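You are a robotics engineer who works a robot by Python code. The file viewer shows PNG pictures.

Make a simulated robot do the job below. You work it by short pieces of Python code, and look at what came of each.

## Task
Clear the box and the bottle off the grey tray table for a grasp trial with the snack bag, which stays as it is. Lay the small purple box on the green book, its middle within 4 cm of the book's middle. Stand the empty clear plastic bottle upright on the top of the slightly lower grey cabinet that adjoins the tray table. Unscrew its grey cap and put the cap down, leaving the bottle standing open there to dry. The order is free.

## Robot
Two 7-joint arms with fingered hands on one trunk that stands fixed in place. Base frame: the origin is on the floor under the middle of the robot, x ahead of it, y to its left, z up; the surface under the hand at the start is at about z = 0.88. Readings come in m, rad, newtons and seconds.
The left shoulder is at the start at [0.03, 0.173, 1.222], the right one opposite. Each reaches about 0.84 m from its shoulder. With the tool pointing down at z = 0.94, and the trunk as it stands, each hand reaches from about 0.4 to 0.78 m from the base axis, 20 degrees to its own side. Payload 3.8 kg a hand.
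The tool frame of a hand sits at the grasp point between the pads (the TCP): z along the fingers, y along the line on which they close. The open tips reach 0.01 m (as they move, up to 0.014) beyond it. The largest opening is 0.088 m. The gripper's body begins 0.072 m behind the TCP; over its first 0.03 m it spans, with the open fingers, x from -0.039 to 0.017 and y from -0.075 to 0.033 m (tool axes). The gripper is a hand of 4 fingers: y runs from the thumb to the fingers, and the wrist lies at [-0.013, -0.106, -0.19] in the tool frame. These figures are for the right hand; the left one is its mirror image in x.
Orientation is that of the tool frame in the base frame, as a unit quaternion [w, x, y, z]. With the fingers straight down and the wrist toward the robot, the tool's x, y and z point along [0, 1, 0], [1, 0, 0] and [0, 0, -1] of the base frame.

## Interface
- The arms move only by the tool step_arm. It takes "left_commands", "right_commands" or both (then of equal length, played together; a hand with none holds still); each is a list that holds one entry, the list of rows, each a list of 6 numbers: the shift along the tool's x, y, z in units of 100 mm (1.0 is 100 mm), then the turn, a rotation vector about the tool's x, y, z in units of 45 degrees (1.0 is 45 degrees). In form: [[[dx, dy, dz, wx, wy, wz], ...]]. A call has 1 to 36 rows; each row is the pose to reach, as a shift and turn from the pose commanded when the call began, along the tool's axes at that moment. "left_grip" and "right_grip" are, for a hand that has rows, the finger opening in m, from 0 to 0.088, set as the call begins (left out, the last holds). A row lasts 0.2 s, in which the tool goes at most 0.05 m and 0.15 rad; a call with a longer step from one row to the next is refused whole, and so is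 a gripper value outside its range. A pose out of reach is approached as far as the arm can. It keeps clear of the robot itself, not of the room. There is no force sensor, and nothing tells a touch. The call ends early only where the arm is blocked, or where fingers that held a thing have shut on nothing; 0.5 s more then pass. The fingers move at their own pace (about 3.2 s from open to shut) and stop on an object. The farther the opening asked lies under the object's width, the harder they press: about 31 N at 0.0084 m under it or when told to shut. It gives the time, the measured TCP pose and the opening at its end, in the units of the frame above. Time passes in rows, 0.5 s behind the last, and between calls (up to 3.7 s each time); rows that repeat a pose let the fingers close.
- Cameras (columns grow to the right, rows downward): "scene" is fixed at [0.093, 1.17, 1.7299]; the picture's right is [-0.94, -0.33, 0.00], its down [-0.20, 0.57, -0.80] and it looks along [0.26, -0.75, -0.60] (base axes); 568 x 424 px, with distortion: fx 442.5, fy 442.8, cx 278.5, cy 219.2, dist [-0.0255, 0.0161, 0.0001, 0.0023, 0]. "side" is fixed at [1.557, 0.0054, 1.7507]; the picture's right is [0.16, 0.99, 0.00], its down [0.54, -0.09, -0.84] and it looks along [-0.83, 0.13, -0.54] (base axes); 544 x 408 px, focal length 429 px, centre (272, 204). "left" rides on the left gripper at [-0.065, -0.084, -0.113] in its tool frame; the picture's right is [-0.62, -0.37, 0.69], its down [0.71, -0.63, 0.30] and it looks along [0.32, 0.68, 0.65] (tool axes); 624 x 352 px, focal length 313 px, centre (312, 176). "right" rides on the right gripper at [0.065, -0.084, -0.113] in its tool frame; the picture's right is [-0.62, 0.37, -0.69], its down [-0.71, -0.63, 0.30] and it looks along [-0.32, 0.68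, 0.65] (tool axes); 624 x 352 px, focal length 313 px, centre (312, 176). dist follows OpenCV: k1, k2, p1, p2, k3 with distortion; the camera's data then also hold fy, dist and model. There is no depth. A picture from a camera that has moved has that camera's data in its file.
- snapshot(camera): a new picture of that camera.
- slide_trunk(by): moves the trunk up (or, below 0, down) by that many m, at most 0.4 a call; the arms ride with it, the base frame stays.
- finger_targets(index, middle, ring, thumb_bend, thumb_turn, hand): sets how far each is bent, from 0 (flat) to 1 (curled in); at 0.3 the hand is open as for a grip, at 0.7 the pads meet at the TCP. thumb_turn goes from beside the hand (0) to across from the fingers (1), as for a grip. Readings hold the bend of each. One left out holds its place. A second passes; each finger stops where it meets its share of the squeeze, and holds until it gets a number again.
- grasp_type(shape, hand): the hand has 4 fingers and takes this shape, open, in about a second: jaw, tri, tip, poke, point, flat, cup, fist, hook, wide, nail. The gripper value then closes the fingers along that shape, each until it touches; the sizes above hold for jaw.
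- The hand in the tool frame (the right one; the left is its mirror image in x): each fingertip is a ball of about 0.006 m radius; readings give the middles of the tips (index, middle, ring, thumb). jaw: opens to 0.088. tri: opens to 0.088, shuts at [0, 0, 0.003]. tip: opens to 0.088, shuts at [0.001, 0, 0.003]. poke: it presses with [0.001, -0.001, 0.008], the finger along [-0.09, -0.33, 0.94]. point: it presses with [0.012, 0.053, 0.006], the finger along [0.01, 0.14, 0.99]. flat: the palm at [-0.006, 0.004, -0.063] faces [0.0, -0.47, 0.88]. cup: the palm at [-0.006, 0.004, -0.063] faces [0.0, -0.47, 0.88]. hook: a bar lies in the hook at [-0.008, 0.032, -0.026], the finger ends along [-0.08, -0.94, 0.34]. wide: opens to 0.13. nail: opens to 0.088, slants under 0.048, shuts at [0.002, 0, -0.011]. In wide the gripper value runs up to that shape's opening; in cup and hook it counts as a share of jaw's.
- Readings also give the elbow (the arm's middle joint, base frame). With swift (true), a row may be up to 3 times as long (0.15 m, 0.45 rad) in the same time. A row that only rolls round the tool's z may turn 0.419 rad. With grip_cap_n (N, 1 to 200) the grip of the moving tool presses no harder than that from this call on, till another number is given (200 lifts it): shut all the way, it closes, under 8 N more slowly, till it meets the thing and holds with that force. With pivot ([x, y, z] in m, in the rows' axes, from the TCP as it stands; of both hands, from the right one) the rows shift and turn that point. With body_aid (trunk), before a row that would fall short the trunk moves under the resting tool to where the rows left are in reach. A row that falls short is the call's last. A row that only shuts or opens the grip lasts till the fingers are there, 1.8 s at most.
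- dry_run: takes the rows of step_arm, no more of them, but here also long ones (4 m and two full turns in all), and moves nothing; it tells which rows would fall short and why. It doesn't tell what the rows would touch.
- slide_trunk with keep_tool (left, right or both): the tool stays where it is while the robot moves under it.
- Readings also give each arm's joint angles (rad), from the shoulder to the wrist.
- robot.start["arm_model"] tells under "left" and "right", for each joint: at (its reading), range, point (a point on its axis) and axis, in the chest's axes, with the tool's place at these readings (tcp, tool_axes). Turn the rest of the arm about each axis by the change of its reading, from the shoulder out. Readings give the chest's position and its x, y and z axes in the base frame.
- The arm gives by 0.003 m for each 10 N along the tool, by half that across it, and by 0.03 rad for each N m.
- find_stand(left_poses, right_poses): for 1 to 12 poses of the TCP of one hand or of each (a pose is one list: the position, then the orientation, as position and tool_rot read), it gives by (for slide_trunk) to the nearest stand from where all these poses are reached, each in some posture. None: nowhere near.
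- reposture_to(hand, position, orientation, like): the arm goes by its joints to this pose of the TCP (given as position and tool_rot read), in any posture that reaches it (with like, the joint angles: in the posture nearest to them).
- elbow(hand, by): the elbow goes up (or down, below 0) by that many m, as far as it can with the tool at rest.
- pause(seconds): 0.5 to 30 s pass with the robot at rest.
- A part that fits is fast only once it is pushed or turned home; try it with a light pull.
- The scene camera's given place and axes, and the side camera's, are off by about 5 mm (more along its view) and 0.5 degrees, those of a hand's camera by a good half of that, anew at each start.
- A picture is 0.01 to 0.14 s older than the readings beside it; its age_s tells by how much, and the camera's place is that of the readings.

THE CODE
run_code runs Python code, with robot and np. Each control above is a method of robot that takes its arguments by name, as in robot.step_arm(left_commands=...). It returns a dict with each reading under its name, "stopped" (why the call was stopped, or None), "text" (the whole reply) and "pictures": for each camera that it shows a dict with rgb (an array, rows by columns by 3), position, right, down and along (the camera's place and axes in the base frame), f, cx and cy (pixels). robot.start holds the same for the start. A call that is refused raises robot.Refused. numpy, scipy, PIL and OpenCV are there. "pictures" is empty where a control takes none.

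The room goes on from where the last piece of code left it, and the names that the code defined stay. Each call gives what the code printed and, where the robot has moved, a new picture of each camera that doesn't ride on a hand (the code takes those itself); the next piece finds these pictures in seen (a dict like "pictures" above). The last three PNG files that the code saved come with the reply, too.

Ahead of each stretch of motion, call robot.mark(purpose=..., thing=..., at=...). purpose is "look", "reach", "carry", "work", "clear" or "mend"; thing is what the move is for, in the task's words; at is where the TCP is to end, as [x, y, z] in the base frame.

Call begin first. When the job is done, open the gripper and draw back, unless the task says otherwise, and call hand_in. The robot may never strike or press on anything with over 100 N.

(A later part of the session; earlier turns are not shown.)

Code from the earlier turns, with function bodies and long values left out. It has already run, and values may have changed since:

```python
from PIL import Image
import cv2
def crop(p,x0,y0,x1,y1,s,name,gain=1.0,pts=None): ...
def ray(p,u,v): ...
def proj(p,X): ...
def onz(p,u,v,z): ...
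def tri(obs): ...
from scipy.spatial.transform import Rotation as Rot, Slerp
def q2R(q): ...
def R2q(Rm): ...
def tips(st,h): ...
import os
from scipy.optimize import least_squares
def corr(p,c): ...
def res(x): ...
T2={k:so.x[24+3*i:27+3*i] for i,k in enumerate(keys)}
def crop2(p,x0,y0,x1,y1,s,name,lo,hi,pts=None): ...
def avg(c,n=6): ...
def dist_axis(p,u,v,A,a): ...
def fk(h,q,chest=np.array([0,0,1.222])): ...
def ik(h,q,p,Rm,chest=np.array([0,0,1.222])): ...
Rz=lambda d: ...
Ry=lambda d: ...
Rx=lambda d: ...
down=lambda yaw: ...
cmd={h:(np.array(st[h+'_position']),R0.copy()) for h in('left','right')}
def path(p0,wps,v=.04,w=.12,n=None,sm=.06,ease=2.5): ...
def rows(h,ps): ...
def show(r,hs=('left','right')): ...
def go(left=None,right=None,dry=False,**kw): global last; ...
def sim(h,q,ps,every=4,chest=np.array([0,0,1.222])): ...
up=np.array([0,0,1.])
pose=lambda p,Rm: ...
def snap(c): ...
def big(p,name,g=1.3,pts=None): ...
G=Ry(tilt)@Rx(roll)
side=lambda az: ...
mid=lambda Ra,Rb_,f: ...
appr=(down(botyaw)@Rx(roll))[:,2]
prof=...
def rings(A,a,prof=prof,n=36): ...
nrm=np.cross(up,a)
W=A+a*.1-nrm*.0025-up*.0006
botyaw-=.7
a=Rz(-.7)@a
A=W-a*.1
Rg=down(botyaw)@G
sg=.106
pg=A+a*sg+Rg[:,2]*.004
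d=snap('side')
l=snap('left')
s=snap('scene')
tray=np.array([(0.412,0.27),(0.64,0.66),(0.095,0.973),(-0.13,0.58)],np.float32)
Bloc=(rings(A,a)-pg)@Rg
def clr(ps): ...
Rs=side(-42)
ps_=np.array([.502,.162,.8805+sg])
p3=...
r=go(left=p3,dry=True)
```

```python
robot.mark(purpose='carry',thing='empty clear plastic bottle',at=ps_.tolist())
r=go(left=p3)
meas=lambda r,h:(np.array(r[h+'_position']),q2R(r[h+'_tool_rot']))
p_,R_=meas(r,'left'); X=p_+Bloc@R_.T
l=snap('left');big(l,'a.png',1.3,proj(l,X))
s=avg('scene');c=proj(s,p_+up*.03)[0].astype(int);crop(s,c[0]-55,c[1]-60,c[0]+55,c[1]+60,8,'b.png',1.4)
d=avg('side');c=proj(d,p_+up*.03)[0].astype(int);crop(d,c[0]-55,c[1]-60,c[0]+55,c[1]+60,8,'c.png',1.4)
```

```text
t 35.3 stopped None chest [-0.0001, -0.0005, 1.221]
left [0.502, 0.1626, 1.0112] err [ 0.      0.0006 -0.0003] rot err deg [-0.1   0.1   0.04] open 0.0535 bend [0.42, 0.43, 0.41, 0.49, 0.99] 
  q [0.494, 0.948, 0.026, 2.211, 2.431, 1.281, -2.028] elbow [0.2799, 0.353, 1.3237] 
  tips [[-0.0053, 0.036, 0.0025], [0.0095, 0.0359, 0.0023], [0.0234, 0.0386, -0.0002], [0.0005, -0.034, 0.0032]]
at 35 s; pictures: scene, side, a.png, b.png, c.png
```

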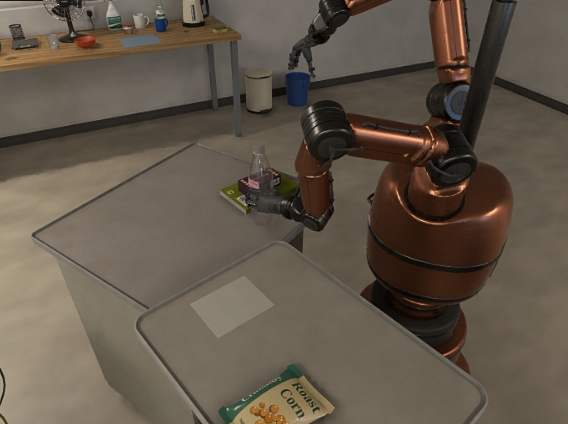

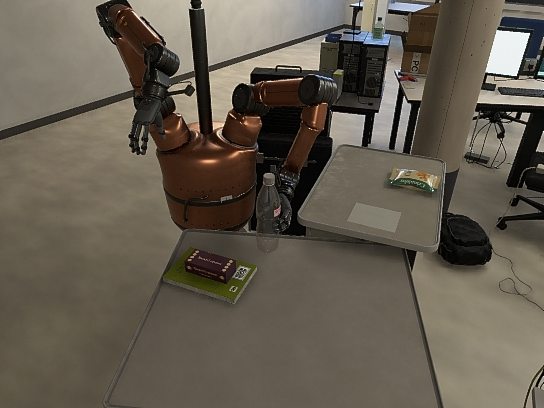

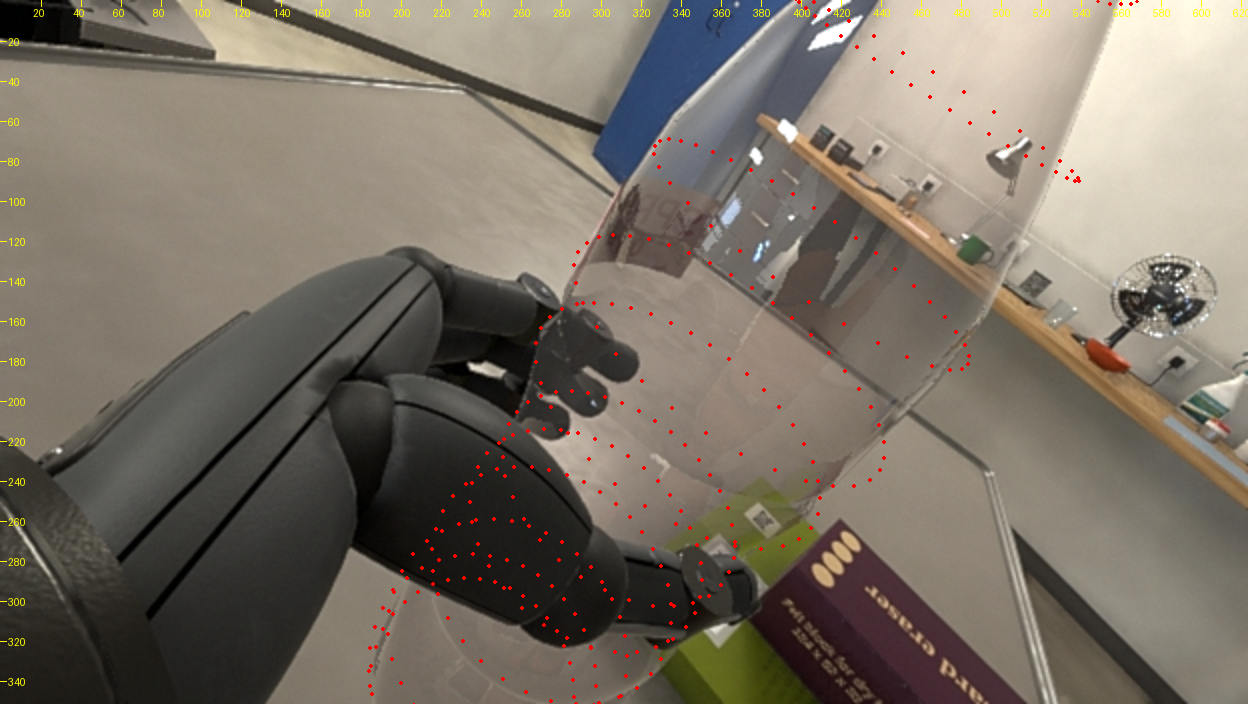

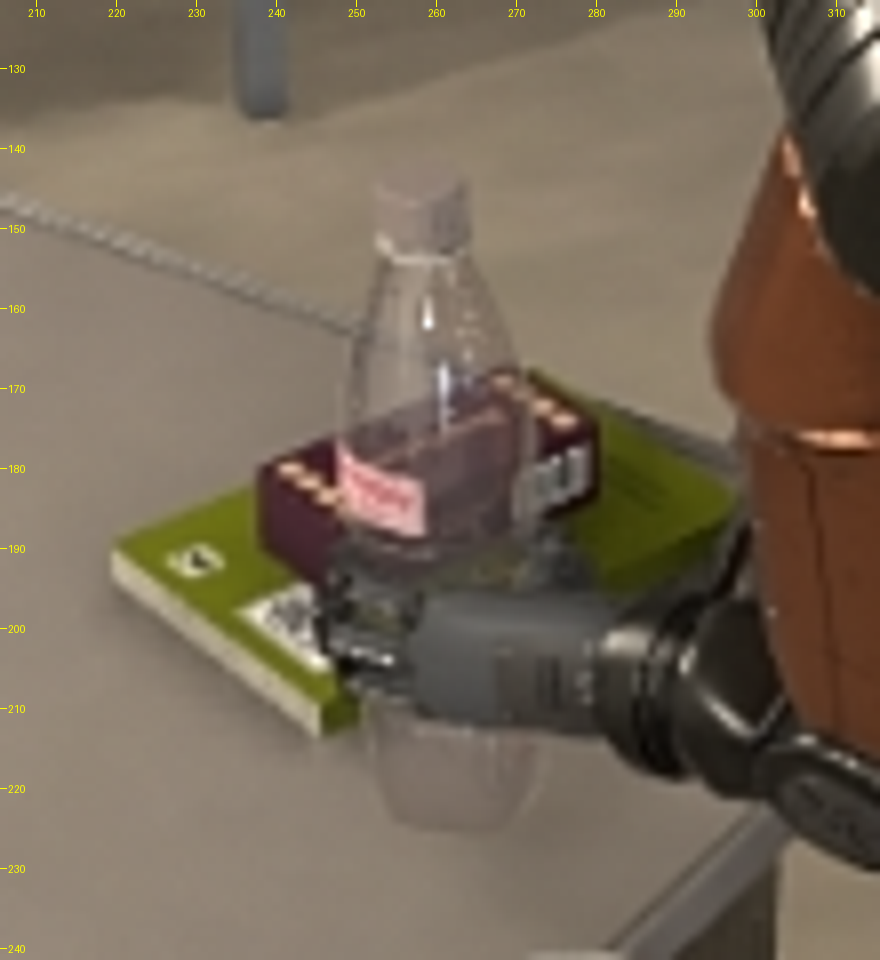

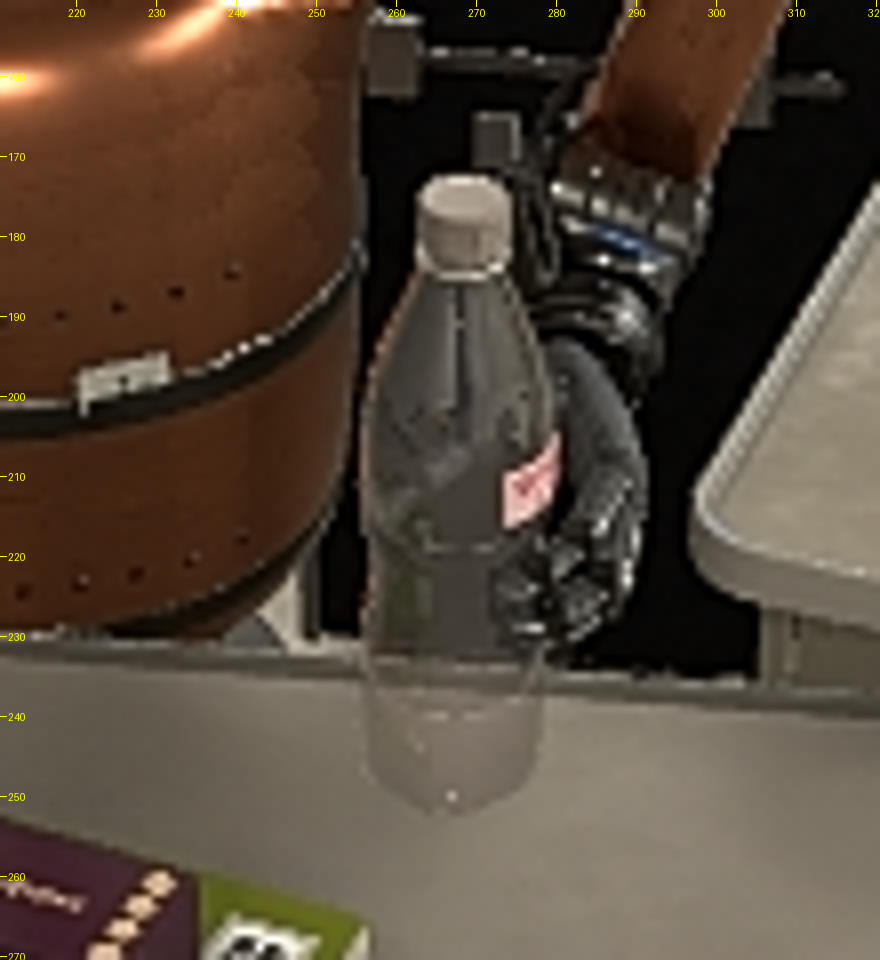

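```python
top,e=tri([(s,258.2,144.6),(d,268.5,175.2)]);print(top,e)
def f(x):
    aa=np.array([x[0],x[1],1]);aa/=np.linalg.norm(aa);AA=top-aa*.256
    return [dist_axis(s,262.05,213,AA,aa)[1],dist_axis(d,267.05,240,AA,aa)[1],dist_axis(d,267.9,208,AA,aa)[1],dist_axis(s,259.8,178,AA,aa)[1]]
so=least_squares(f,[0,0]);aa=np.array([*so.x,1]);aa/=np.linalg.norm(aa);AA=top-aa*.256;print(np.degrees(so.x),so.fun,AA)
X=rings(AA,aa)
crop2(s,225,135,300,232,10,'a.png',60,130,proj(s,X))
crop2(d,230,165,305,262,10,'b.png',30,130,proj(d,X))
big(l,'c.png',1.3,proj(l,X))
```

```text
[0.5049 0.1682 1.1643] [array([ 0.1, -0.1]), array([0.1, 0.1])]
[0.8677 0.7874] [ 0.0003 -0.0001  0.0002 -0.0008] [0.501  0.1647 0.9084]
at 35 s; pictures: a.png, b.png, c.png
```

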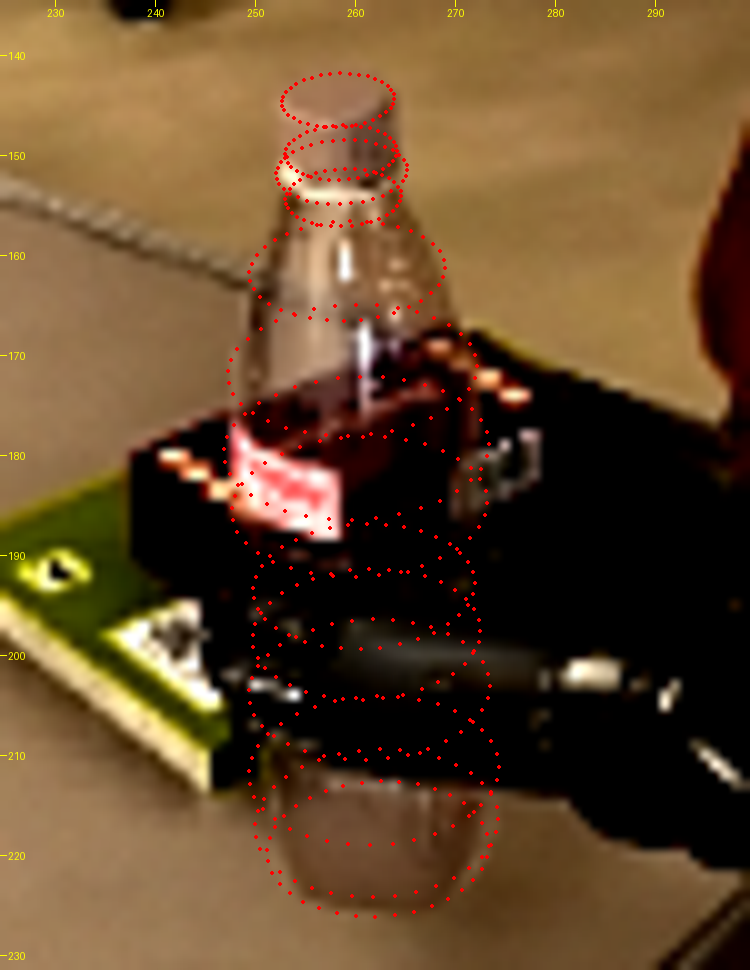

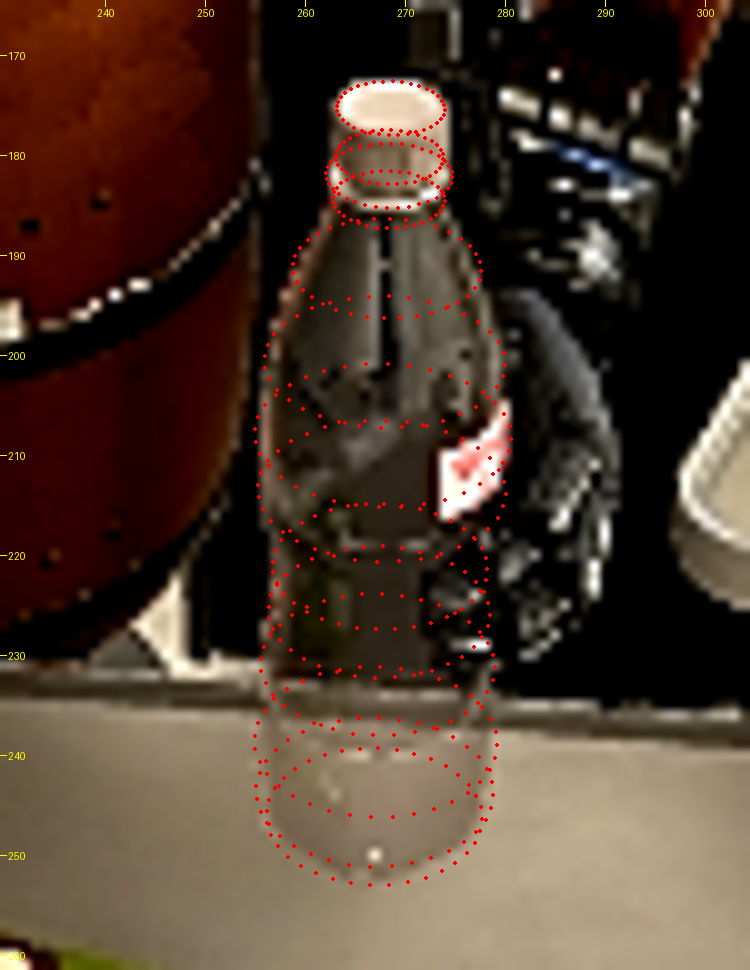

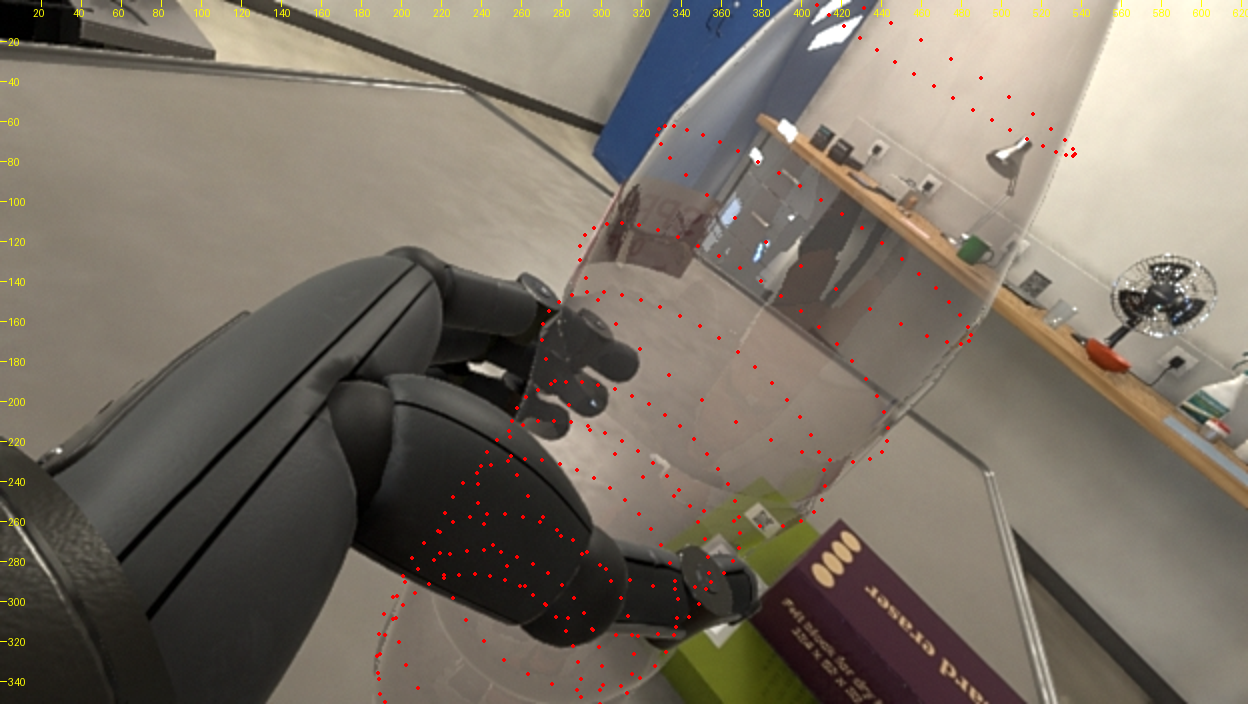

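```python
Rc=Rot.from_rotvec(np.cross(aa,up)).as_matrix()
p0,Rl=cmd['left']
top_loc=R_.T@(top-p_)
Lair=l
r=go(left=path(cmd['left'],[(p0-up*.029,Rc@Rl)],n=6))
p_,R_=meas(r,'left'); topP=p_+R_@top_loc;print(topP)
X=rings(topP-up*.256,up)
l=snap('left');big(l,'a.png',1.3,proj(l,X))
s=avg('scene');d=avg('side')
crop2(s,225,140,300,240,9,'b.png',40,140,proj(s,X[-36:]))
crop2(d,230,170,305,270,9,'c.png',30,140,proj(d,X[-36:]))
```

```text
t 36.9 stopped None chest [-0.0012, -0.0005, 1.2215]
left [0.502, 0.1619, 0.9846] err [ 0.     -0.0001  0.0021] rot err deg [ 0.13 -0.4  -0.02] open 0.0532 bend [0.42, 0.43, 0.41, 0.49, 0.98] 
  q [0.503, 1.037, 0.009, 2.15, 2.412, 1.325, -2.056] elbow [0.2866, 0.3537, 1.2975] 
  tips [[-0.0051, 0.0364, 0.0041], [0.0091, 0.0359, 0.0024], [0.0234, 0.0386, -0.0002], [-0.0024, -0.0342, 0.0029]]
[0.5012 0.1647 1.1378]
at 37 s; pictures: scene, side, a.png, b.png, c.png
```

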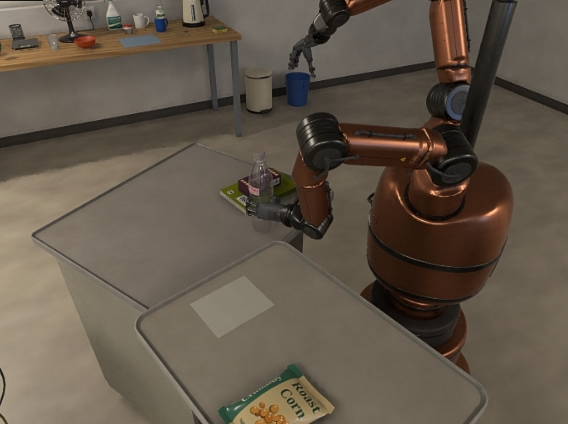

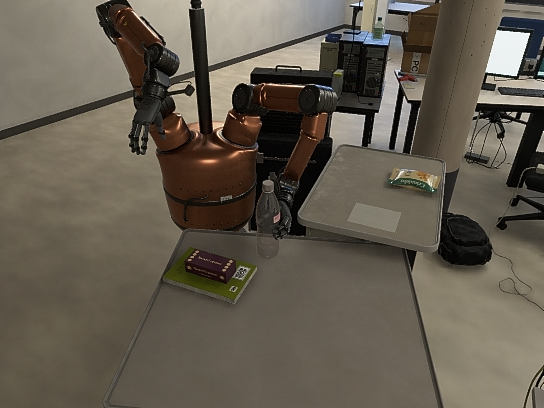

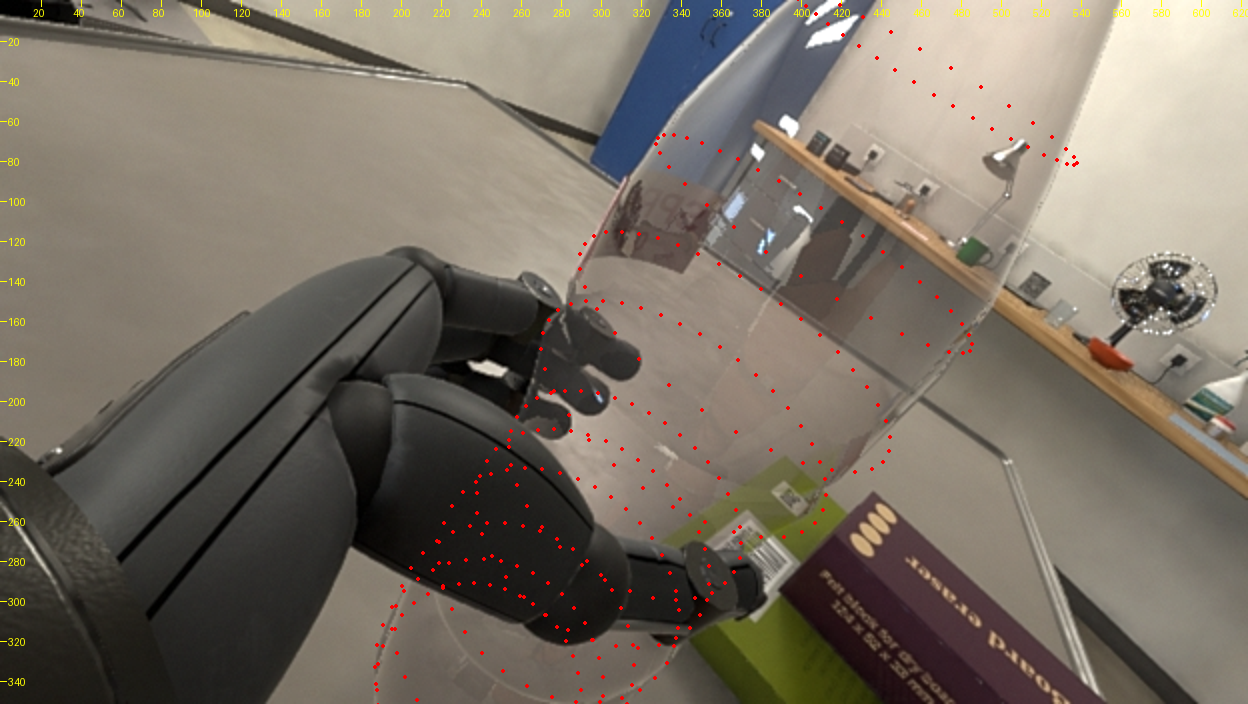

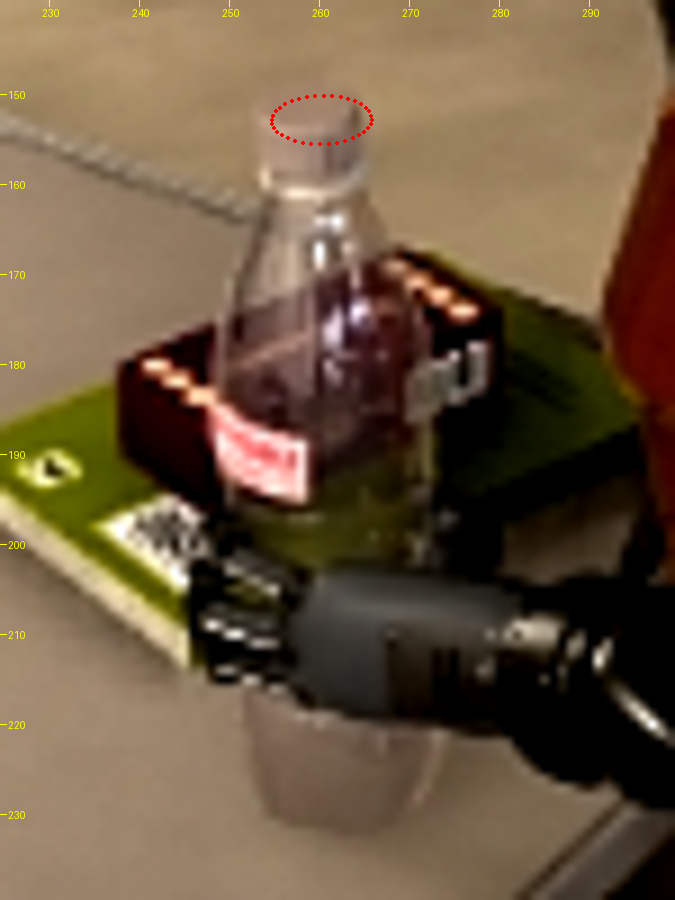

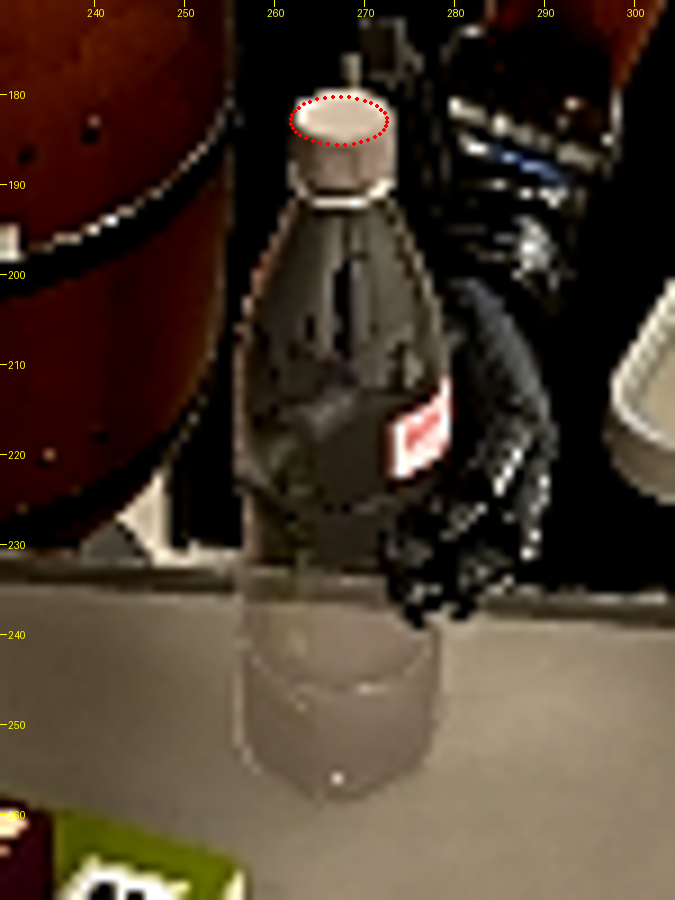

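```python
top,e=tri([(s,259.1,152.1),(d,267.5,182.2)]);print(top,e)
Ls,Ss,Ds=l,s,d
y0=-40
pcap=top-up*.0065
robot.mark(purpose='reach',thing='grey cap',at=pcap.tolist())
r=robot.grasp_type(shape='tri',hand='right');show(r,['right'])
r=go(right=path(cmd['right'],[(np.array([.5,.09,1.21]),down(y0+2)),(top+up*.03,down(y0))],v=.035,ease=3),right_grip=.052)
rr=snap('right');X=rings(top-up*.256,up,prof[-3:])
big(rr,'a.png',1.3,proj(rr,X))
c=proj(rr,top)[0].astype(int);crop(rr,c[0]-70,c[1]-60,c[0]+70,c[1]+60,7,'b.png',1.3)
```

```text
[0.5036 0.1658 1.1407] [array([ 0.2, -0.2]), array([0.2, 0.2])]
t 37.8 stopped None chest [-0.0014, -0.0005, 1.2215]
right [0.4796, -0.1397, 1.2706] err [-0.0004  0.0003  0.0006] rot err deg [-0.16  0.04  0.1 ] open 0.0866 bend [0.31, 0.3, 0.93, 0.3, 0.97] 
  q [-0.499, 0.22, -0.105, 1.841, -0.988, 0.995, 1.353] elbow [0.1258, -0.2364, 1.5257] 
  tips [[0.0067, 0.049, 0.0025], [-0.0072, 0.0507, 0.0033], [-0.0214, -0.0059, -0.0446], [-0.0003, -0.0496, 0.0006]]
t 40.9 stopped None chest [-0.0015, -0.0005, 1.2215]
right [0.5037, 0.166, 1.1704] err [ 0.0001  0.0002 -0.0003] rot err deg [0.06 0.15 0.16] open 0.0518 bend [0.47, 0.46, 0.95, 0.47, 1.0] 
  q [-0.843, 1.07, -0.026, 1.066, -0.88, 1.363, 1.785] elbow [0.2312, -0.0061, 1.4144] 
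  tips [[0.0068, 0.0314, 0.0033], [-0.0075, 0.0324, 0.0031], [-0.0212, -0.0062, -0.0466], [-0.0015, -0.0323, 0.0025]]
at 41 s; pictures: scene, side, a.png, b.png
```

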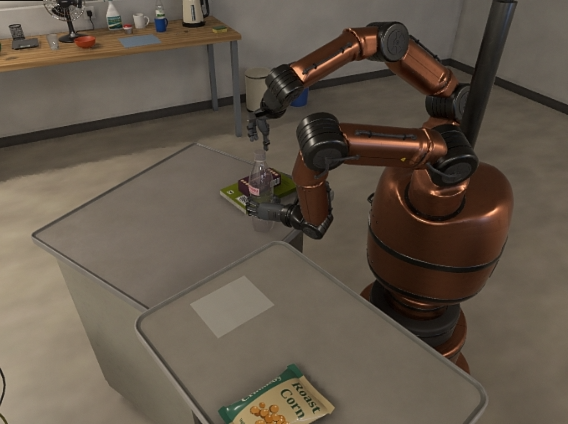

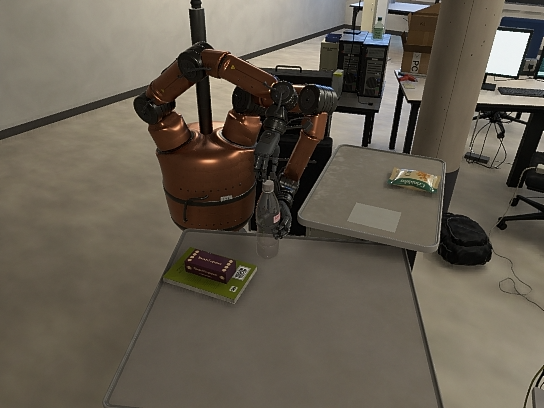

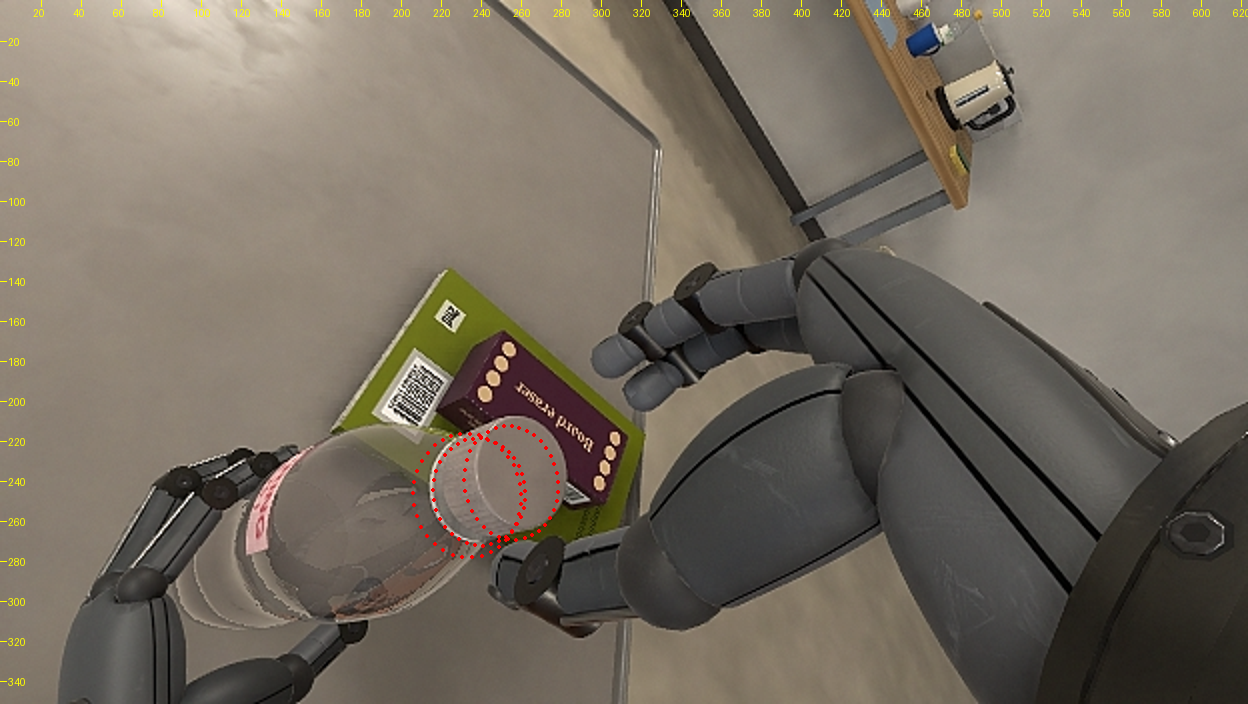

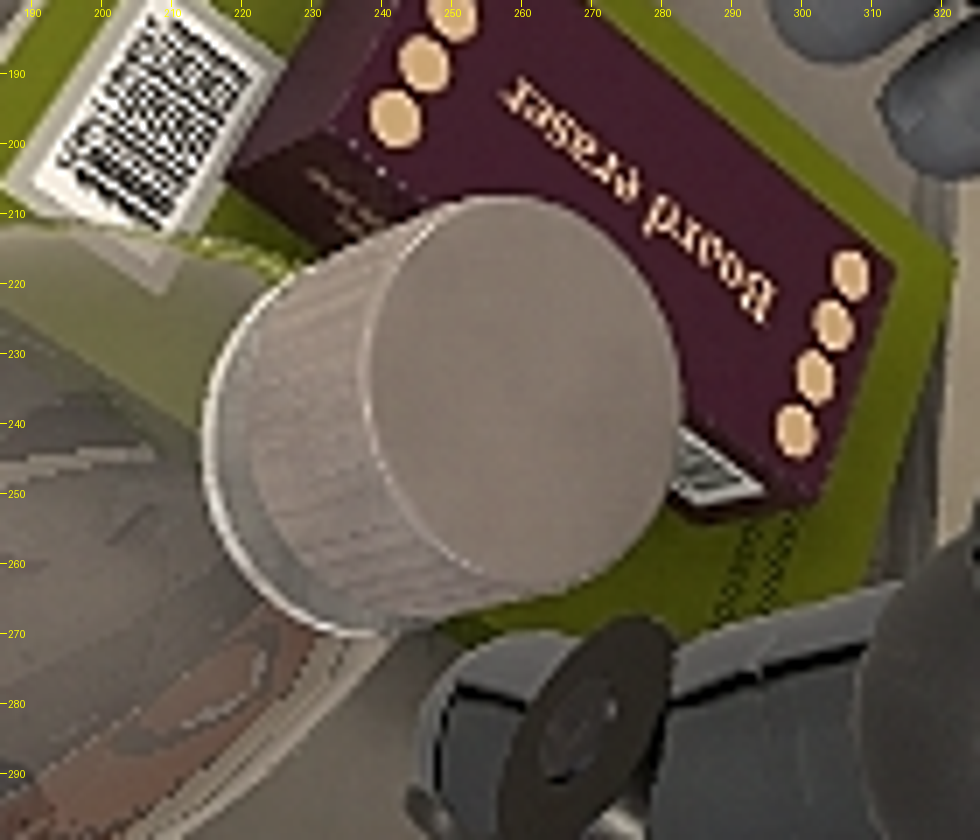

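```python
print(proj(rr,tips(r,'right')))
print(proj(rr,[T2['k1'],T2['k2'],T2['k4'],T2['2nd']]))
for z in(1.138,1.1407,1.143):print(onz(rr,260,235.8,z))
print(tri([(Ss,259.1,152.1),(Ds,267.5,182.2),(rr,260,235.8)]))
edge=[(237.3,233),(241,217),(250,209),(259,207.3),(272,212.5),(280.5,225),(283,239),(279.5,252),(271,261.5),(260,264),(248,259),(240,247)]
for z in(1.138,1.1407,1.143):
    E=np.array([onz(rr,u,v,z)[:2] for u,v in edge]);so=least_squares(lambda x:np.linalg.norm(E-x[:2],axis=1)-x[2],[.5,.16,.015]);print(z,so.x,np.abs(so.fun).max())
crop(rr,200,120,350,320,5,'a.png',1.3,proj(rr,np.vstack([tips(r,'right'),T2['k1'],T2['k4'],T2['2nd']])))
s=avg('scene');d=avg('side')
crop(s,235,115,285,170,14,'b.png',1.5,proj(s,tips(r,'right')))
crop(d,243,145,293,200,14,'c.png',2,proj(d,tips(r,'right')))
Rpre=rr
```

```text
[[303.3111 180.1165]
 [320.0471 196.7618]
 [396.7463 254.5383]
 [258.3741 291.0545]]
[[224.2188 133.0165]
 [168.5163 213.5692]
 [323.0439 218.0786]
 [223.8075 157.6997]]
[0.5065 0.1613 1.138 ]
[0.506  0.1633 1.1407]
[0.5056 0.165  1.143 ]
(array([0.5048, 0.165 , 1.1413]), [array([-0.1, -0.6]), array([-0.1,  0.3]), array([-1.9,  2. ])])
1.138 [0.5071 0.1604 0.0159] 0.0003511435376115351
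1.1407 [0.5066 0.1624 0.0156] 0.0003446466175696869
1.143 [0.5062 0.164  0.0153] 0.0003391121946581879
at 41 s; pictures: a.png, b.png, c.png
```

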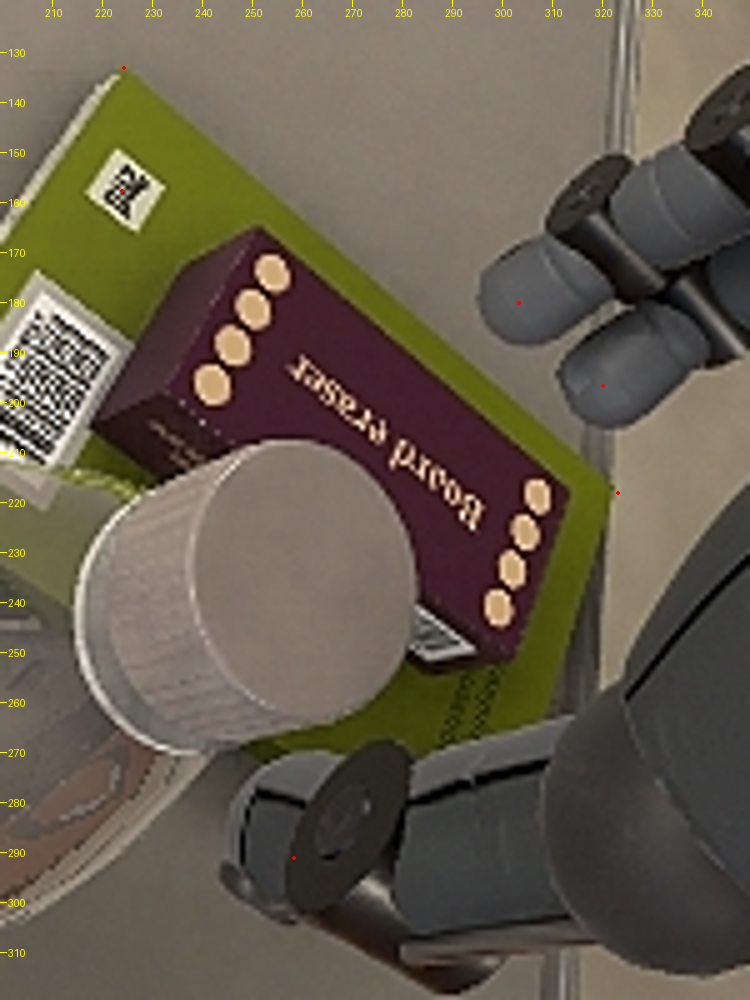

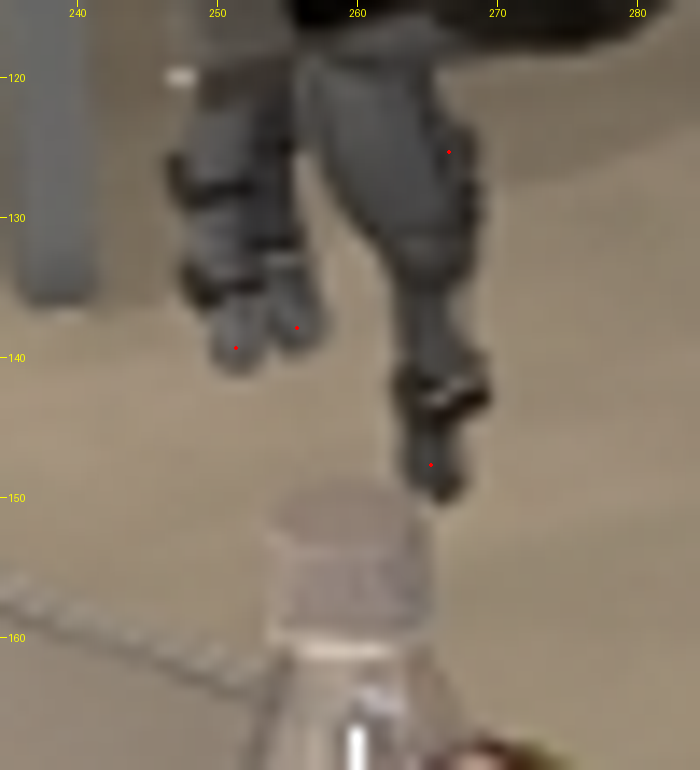

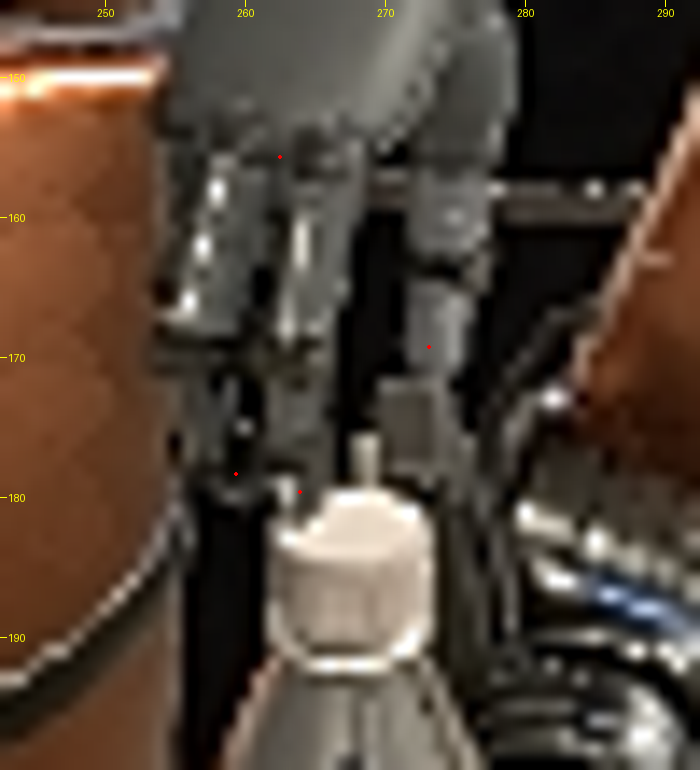

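```python
top=np.array([.5053,.1648,1.1415]);pcap=top-up*.0062
r=go(right=path(cmd['right'],[(pcap,down(y0))],n=4))
rr=snap('right');capprof=[(.234,.018),(.239,.0156),(.256,.0156)];X=rings(top-up*.256,up,capprof)
crop(rr,220,140,400,320,5,'a.png',1.3,proj(rr,np.vstack([X,tips(r,'right')])))
s=avg('scene');d=avg('side')
crop(s,235,120,285,175,14,'b.png',1.5,proj(s,tips(r,'right')))
crop(d,243,150,293,205,14,'c.png',2,proj(d,tips(r,'right')))
def turn(p0,ya,yb,dz=0,step=15,ease=2):
    n=int(np.ceil(abs(yb-ya)/step+ease));k=np.arange(n)+.5; vel=np.minimum(1,np.minimum(k,n-k)/ease); f=np.cumsum(vel)/vel.sum()
    return [(p0+up*dz*x,down(ya+(yb-ya)*x)) for x in f]
r=go(right=turn(pcap,y0,125),dry=True)
```

```text
t 42.1 stopped None chest [-0.0015, -0.0005, 1.2215]
right [0.505, 0.1648, 1.1348] err [-0.0003  0.     -0.0005] rot err deg [0.06 0.15 0.31] open 0.0518 bend [0.47, 0.46, 0.95, 0.47, 1.0] 
  q [-0.834, 1.103, -0.042, 1.119, -0.89, 1.292, 1.841] elbow [0.2348, -0.0033, 1.4051] 
  tips [[0.0068, 0.0314, 0.0033], [-0.0075, 0.0324, 0.0031], [-0.0212, -0.0062, -0.0466], [-0.0015, -0.0323, 0.0025]]
every row is in reach
right fingertips at the last pose, as now bent (base frame): [[0.482, 0.186, 1.132], [0.493, 0.195, 1.133], [0.526, 0.172, 1.183], [0.525, 0.138, 1.134]]
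at 42 s; pictures: scene, side, a.png, b.png, c.png
```

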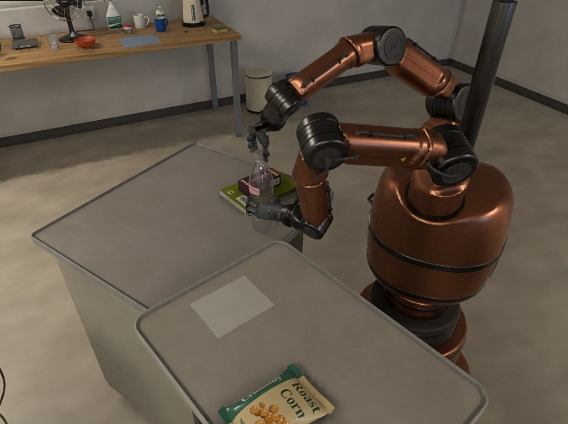

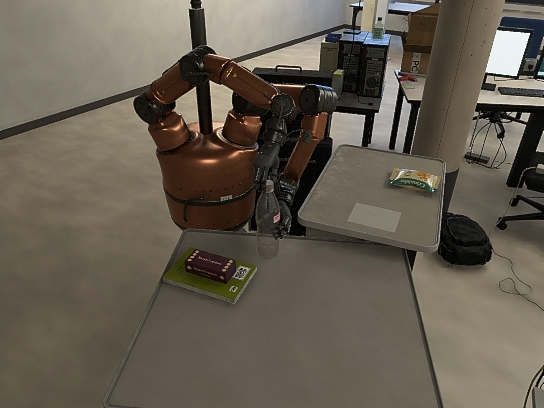

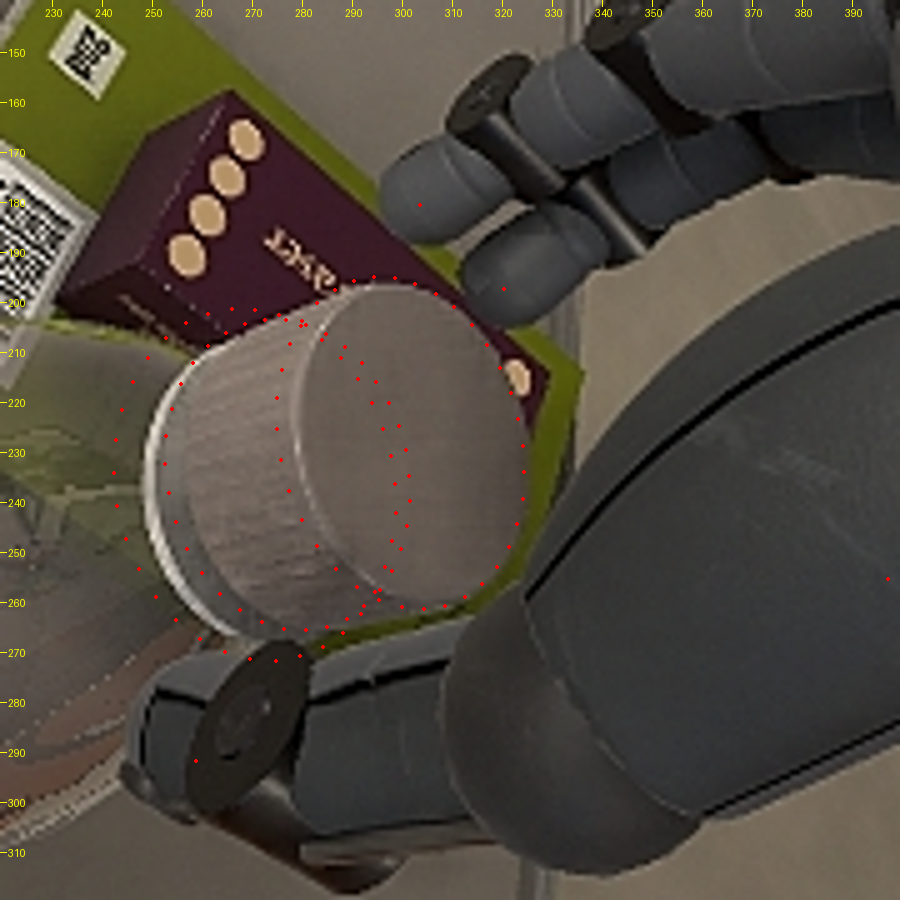

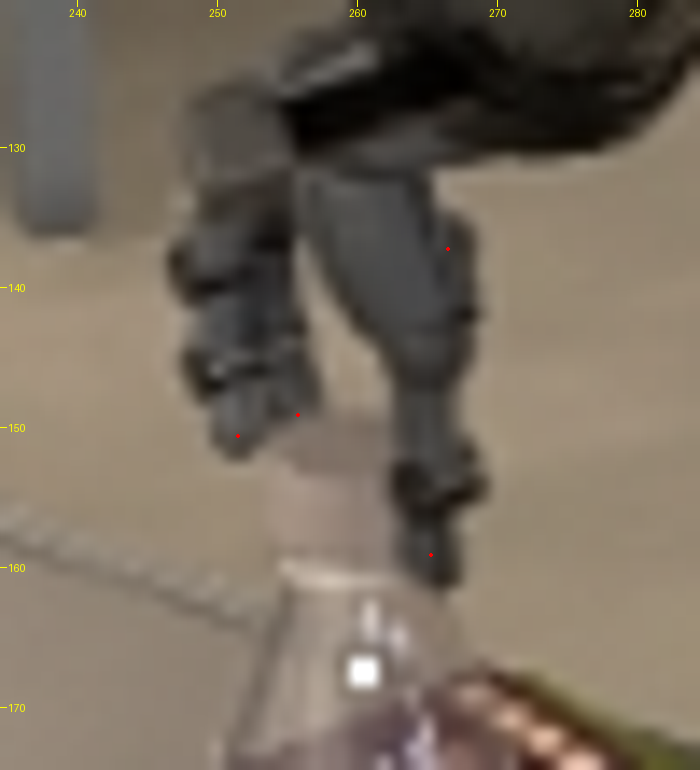

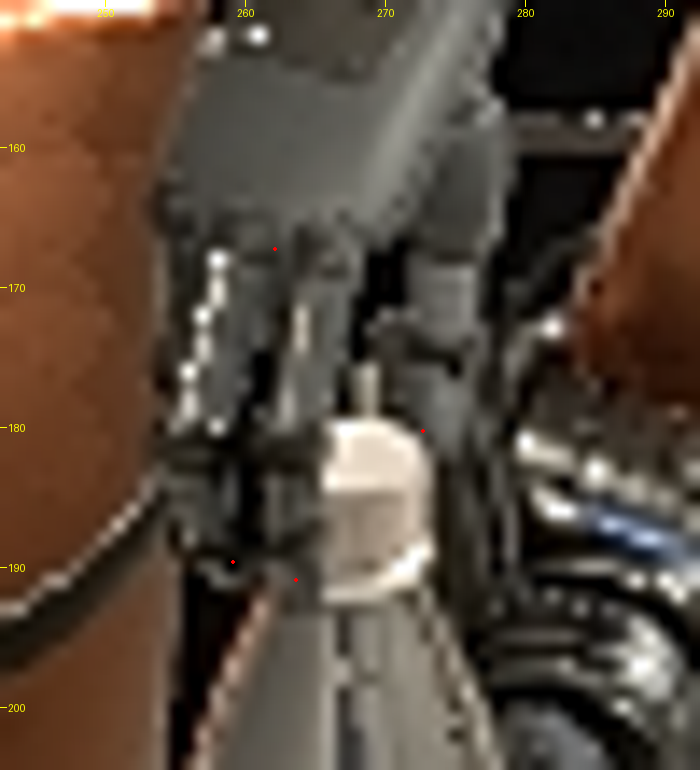

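```python
print(tri([(Rpre,260,235.8),(rr,302,228.2)]))
for nm,uv,rad in(('capbottom',(257.3,235),.0155),('ring',(248.3,236),.0172)):
    zs=np.linspace(1.11,1.135,251);dd=[abs(np.linalg.norm(onz(rr,*uv,z)[:2]-top[:2])-rad) for z in zs];print(nm,zs[np.argmin(dd)])
Rcap0=rr
pcap=top-up*.005
r=go(right=[(pcap,down(y0))]*3,right_grip=0.0)
rr=snap('right');crop(rr,220,140,400,320,5,'a.png',1.3,proj(rr,tips(r,'right')))
show(r,['left'])
```

```text
(array([0.5059, 0.1617, 1.1386]), [array([0.1, 0.9]), array([-0.2, -1. ])])
capbottom 1.1279000000000001
ring 1.1232
t 43.2 stopped None chest [-0.0015, -0.0005, 1.2215]
right [0.5055, 0.1645, 1.1366] err [ 0.0002 -0.0003  0.0001] rot err deg [0.1  0.05 0.31] open 0.0289 bend [0.58, 0.58, 0.95, 0.55, 1.0] 
  q [-0.834, 1.101, -0.042, 1.115, -0.89, 1.295, 1.838] elbow [0.2348, -0.0033, 1.4051] 
  tips [[0.0068, 0.0177, 0.0041], [-0.0064, 0.0199, 0.0028], [-0.0212, -0.0062, -0.0466], [0.0004, -0.0226, 0.0031]]
t 43.2 stopped None chest [-0.0015, -0.0005, 1.2215]
left [0.502, 0.1616, 0.9848] err [ 0.     -0.0004  0.0023] rot err deg [-0.24 -0.21 -0.06] open 0.0553 bend [0.43, 0.43, 0.42, 0.49, 0.99] 
  q [0.503, 1.037, 0.009, 2.15, 2.41, 1.321, -2.053] elbow [0.2866, 0.3537, 1.2975] 
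  tips [[-0.0048, 0.0359, 0.0042], [0.0091, 0.0359, 0.0024], [0.0223, 0.0378, -0.0007], [-0.0009, -0.0342, 0.0026]]
at 43 s; pictures: scene, side, a.png
```

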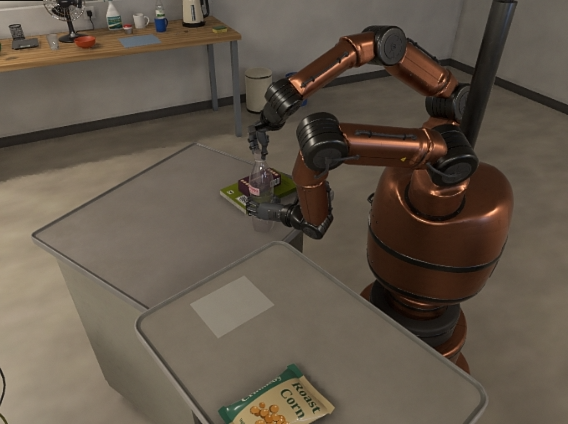

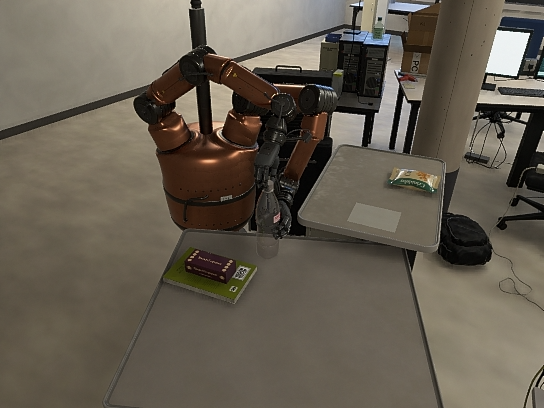

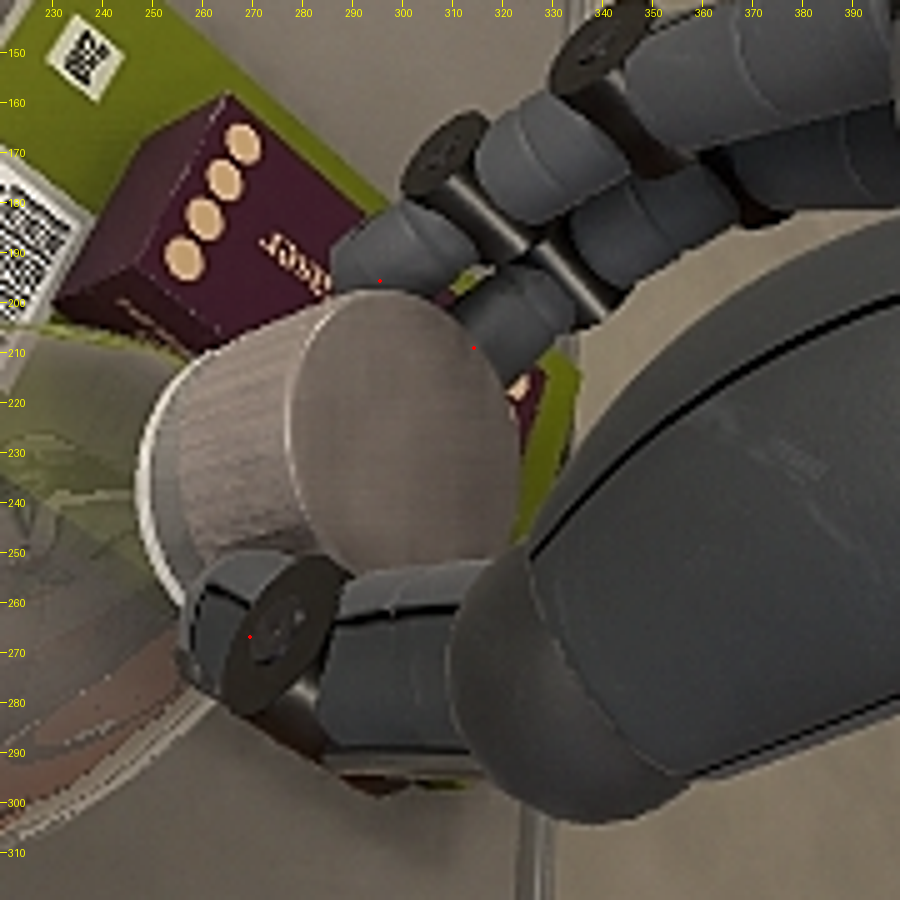

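```python
robot.mark(purpose='work',thing='grey cap',at=pcap.tolist())
def look():
    global rr,l,s,d
    rr=snap('right');crop(rr,180,130,400,330,4,'a.png',1.3)
    l=snap('left');big(l,'b.png',1.3)
    s=avg('scene',3);d=avg('side',3)
    crop(s,225,125,300,240,8,'c1.png',1.5);crop(d,230,155,305,270,8,'c2.png',1.6)
    Image.fromarray(np.hstack([np.array(Image.open('c1.png')),np.array(Image.open('c2.png'))])).save('c.png');os.remove('c1.png');os.remove('c2.png')
r=go(right=turn(pcap,y0,125,dz=.0012,step=12,ease=3))
show(r,['left']);look()
```

```text
t 47.1 stopped None chest [-0.0014, -0.0005, 1.2216]
right [0.5044, 0.1646, 1.1391] err [-0.0009 -0.0002  0.0014] rot err deg [ 0.18  0.18 -0.09] open 0.0176 bend [0.66, 0.58, 1.0, 0.6, 1.0] 
  q [-0.223, 1.412, 1.072, 0.592, -0.681, 1.574, -1.401] elbow [0.3381, -0.0897, 1.2898] 
  tips [[0.0076, 0.0101, 0.0032], [-0.0107, 0.0191, 0.0026], [-0.0212, -0.0036, -0.0549], [-0.0007, -0.0153, 0.0024]]
t 47.1 stopped None chest [-0.0014, -0.0005, 1.2216]
left [0.5018, 0.1637, 0.9853] err [-0.0002  0.0017  0.0028] rot err deg [ 0.03 -0.08  0.12] open 0.0517 bend [0.43, 0.43, 0.42, 0.5, 1.0] 
  q [0.504, 1.038, 0.007, 2.149, 2.414, 1.323, -2.054] elbow [0.2866, 0.3537, 1.2975] 
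  tips [[-0.0053, 0.0355, 0.0036], [0.0091, 0.0359, 0.0024], [0.0229, 0.0368, -0.0001], [0.0005, -0.0322, 0.0027]]
at 47 s; pictures: scene, side, a.png, b.png, c.png
```

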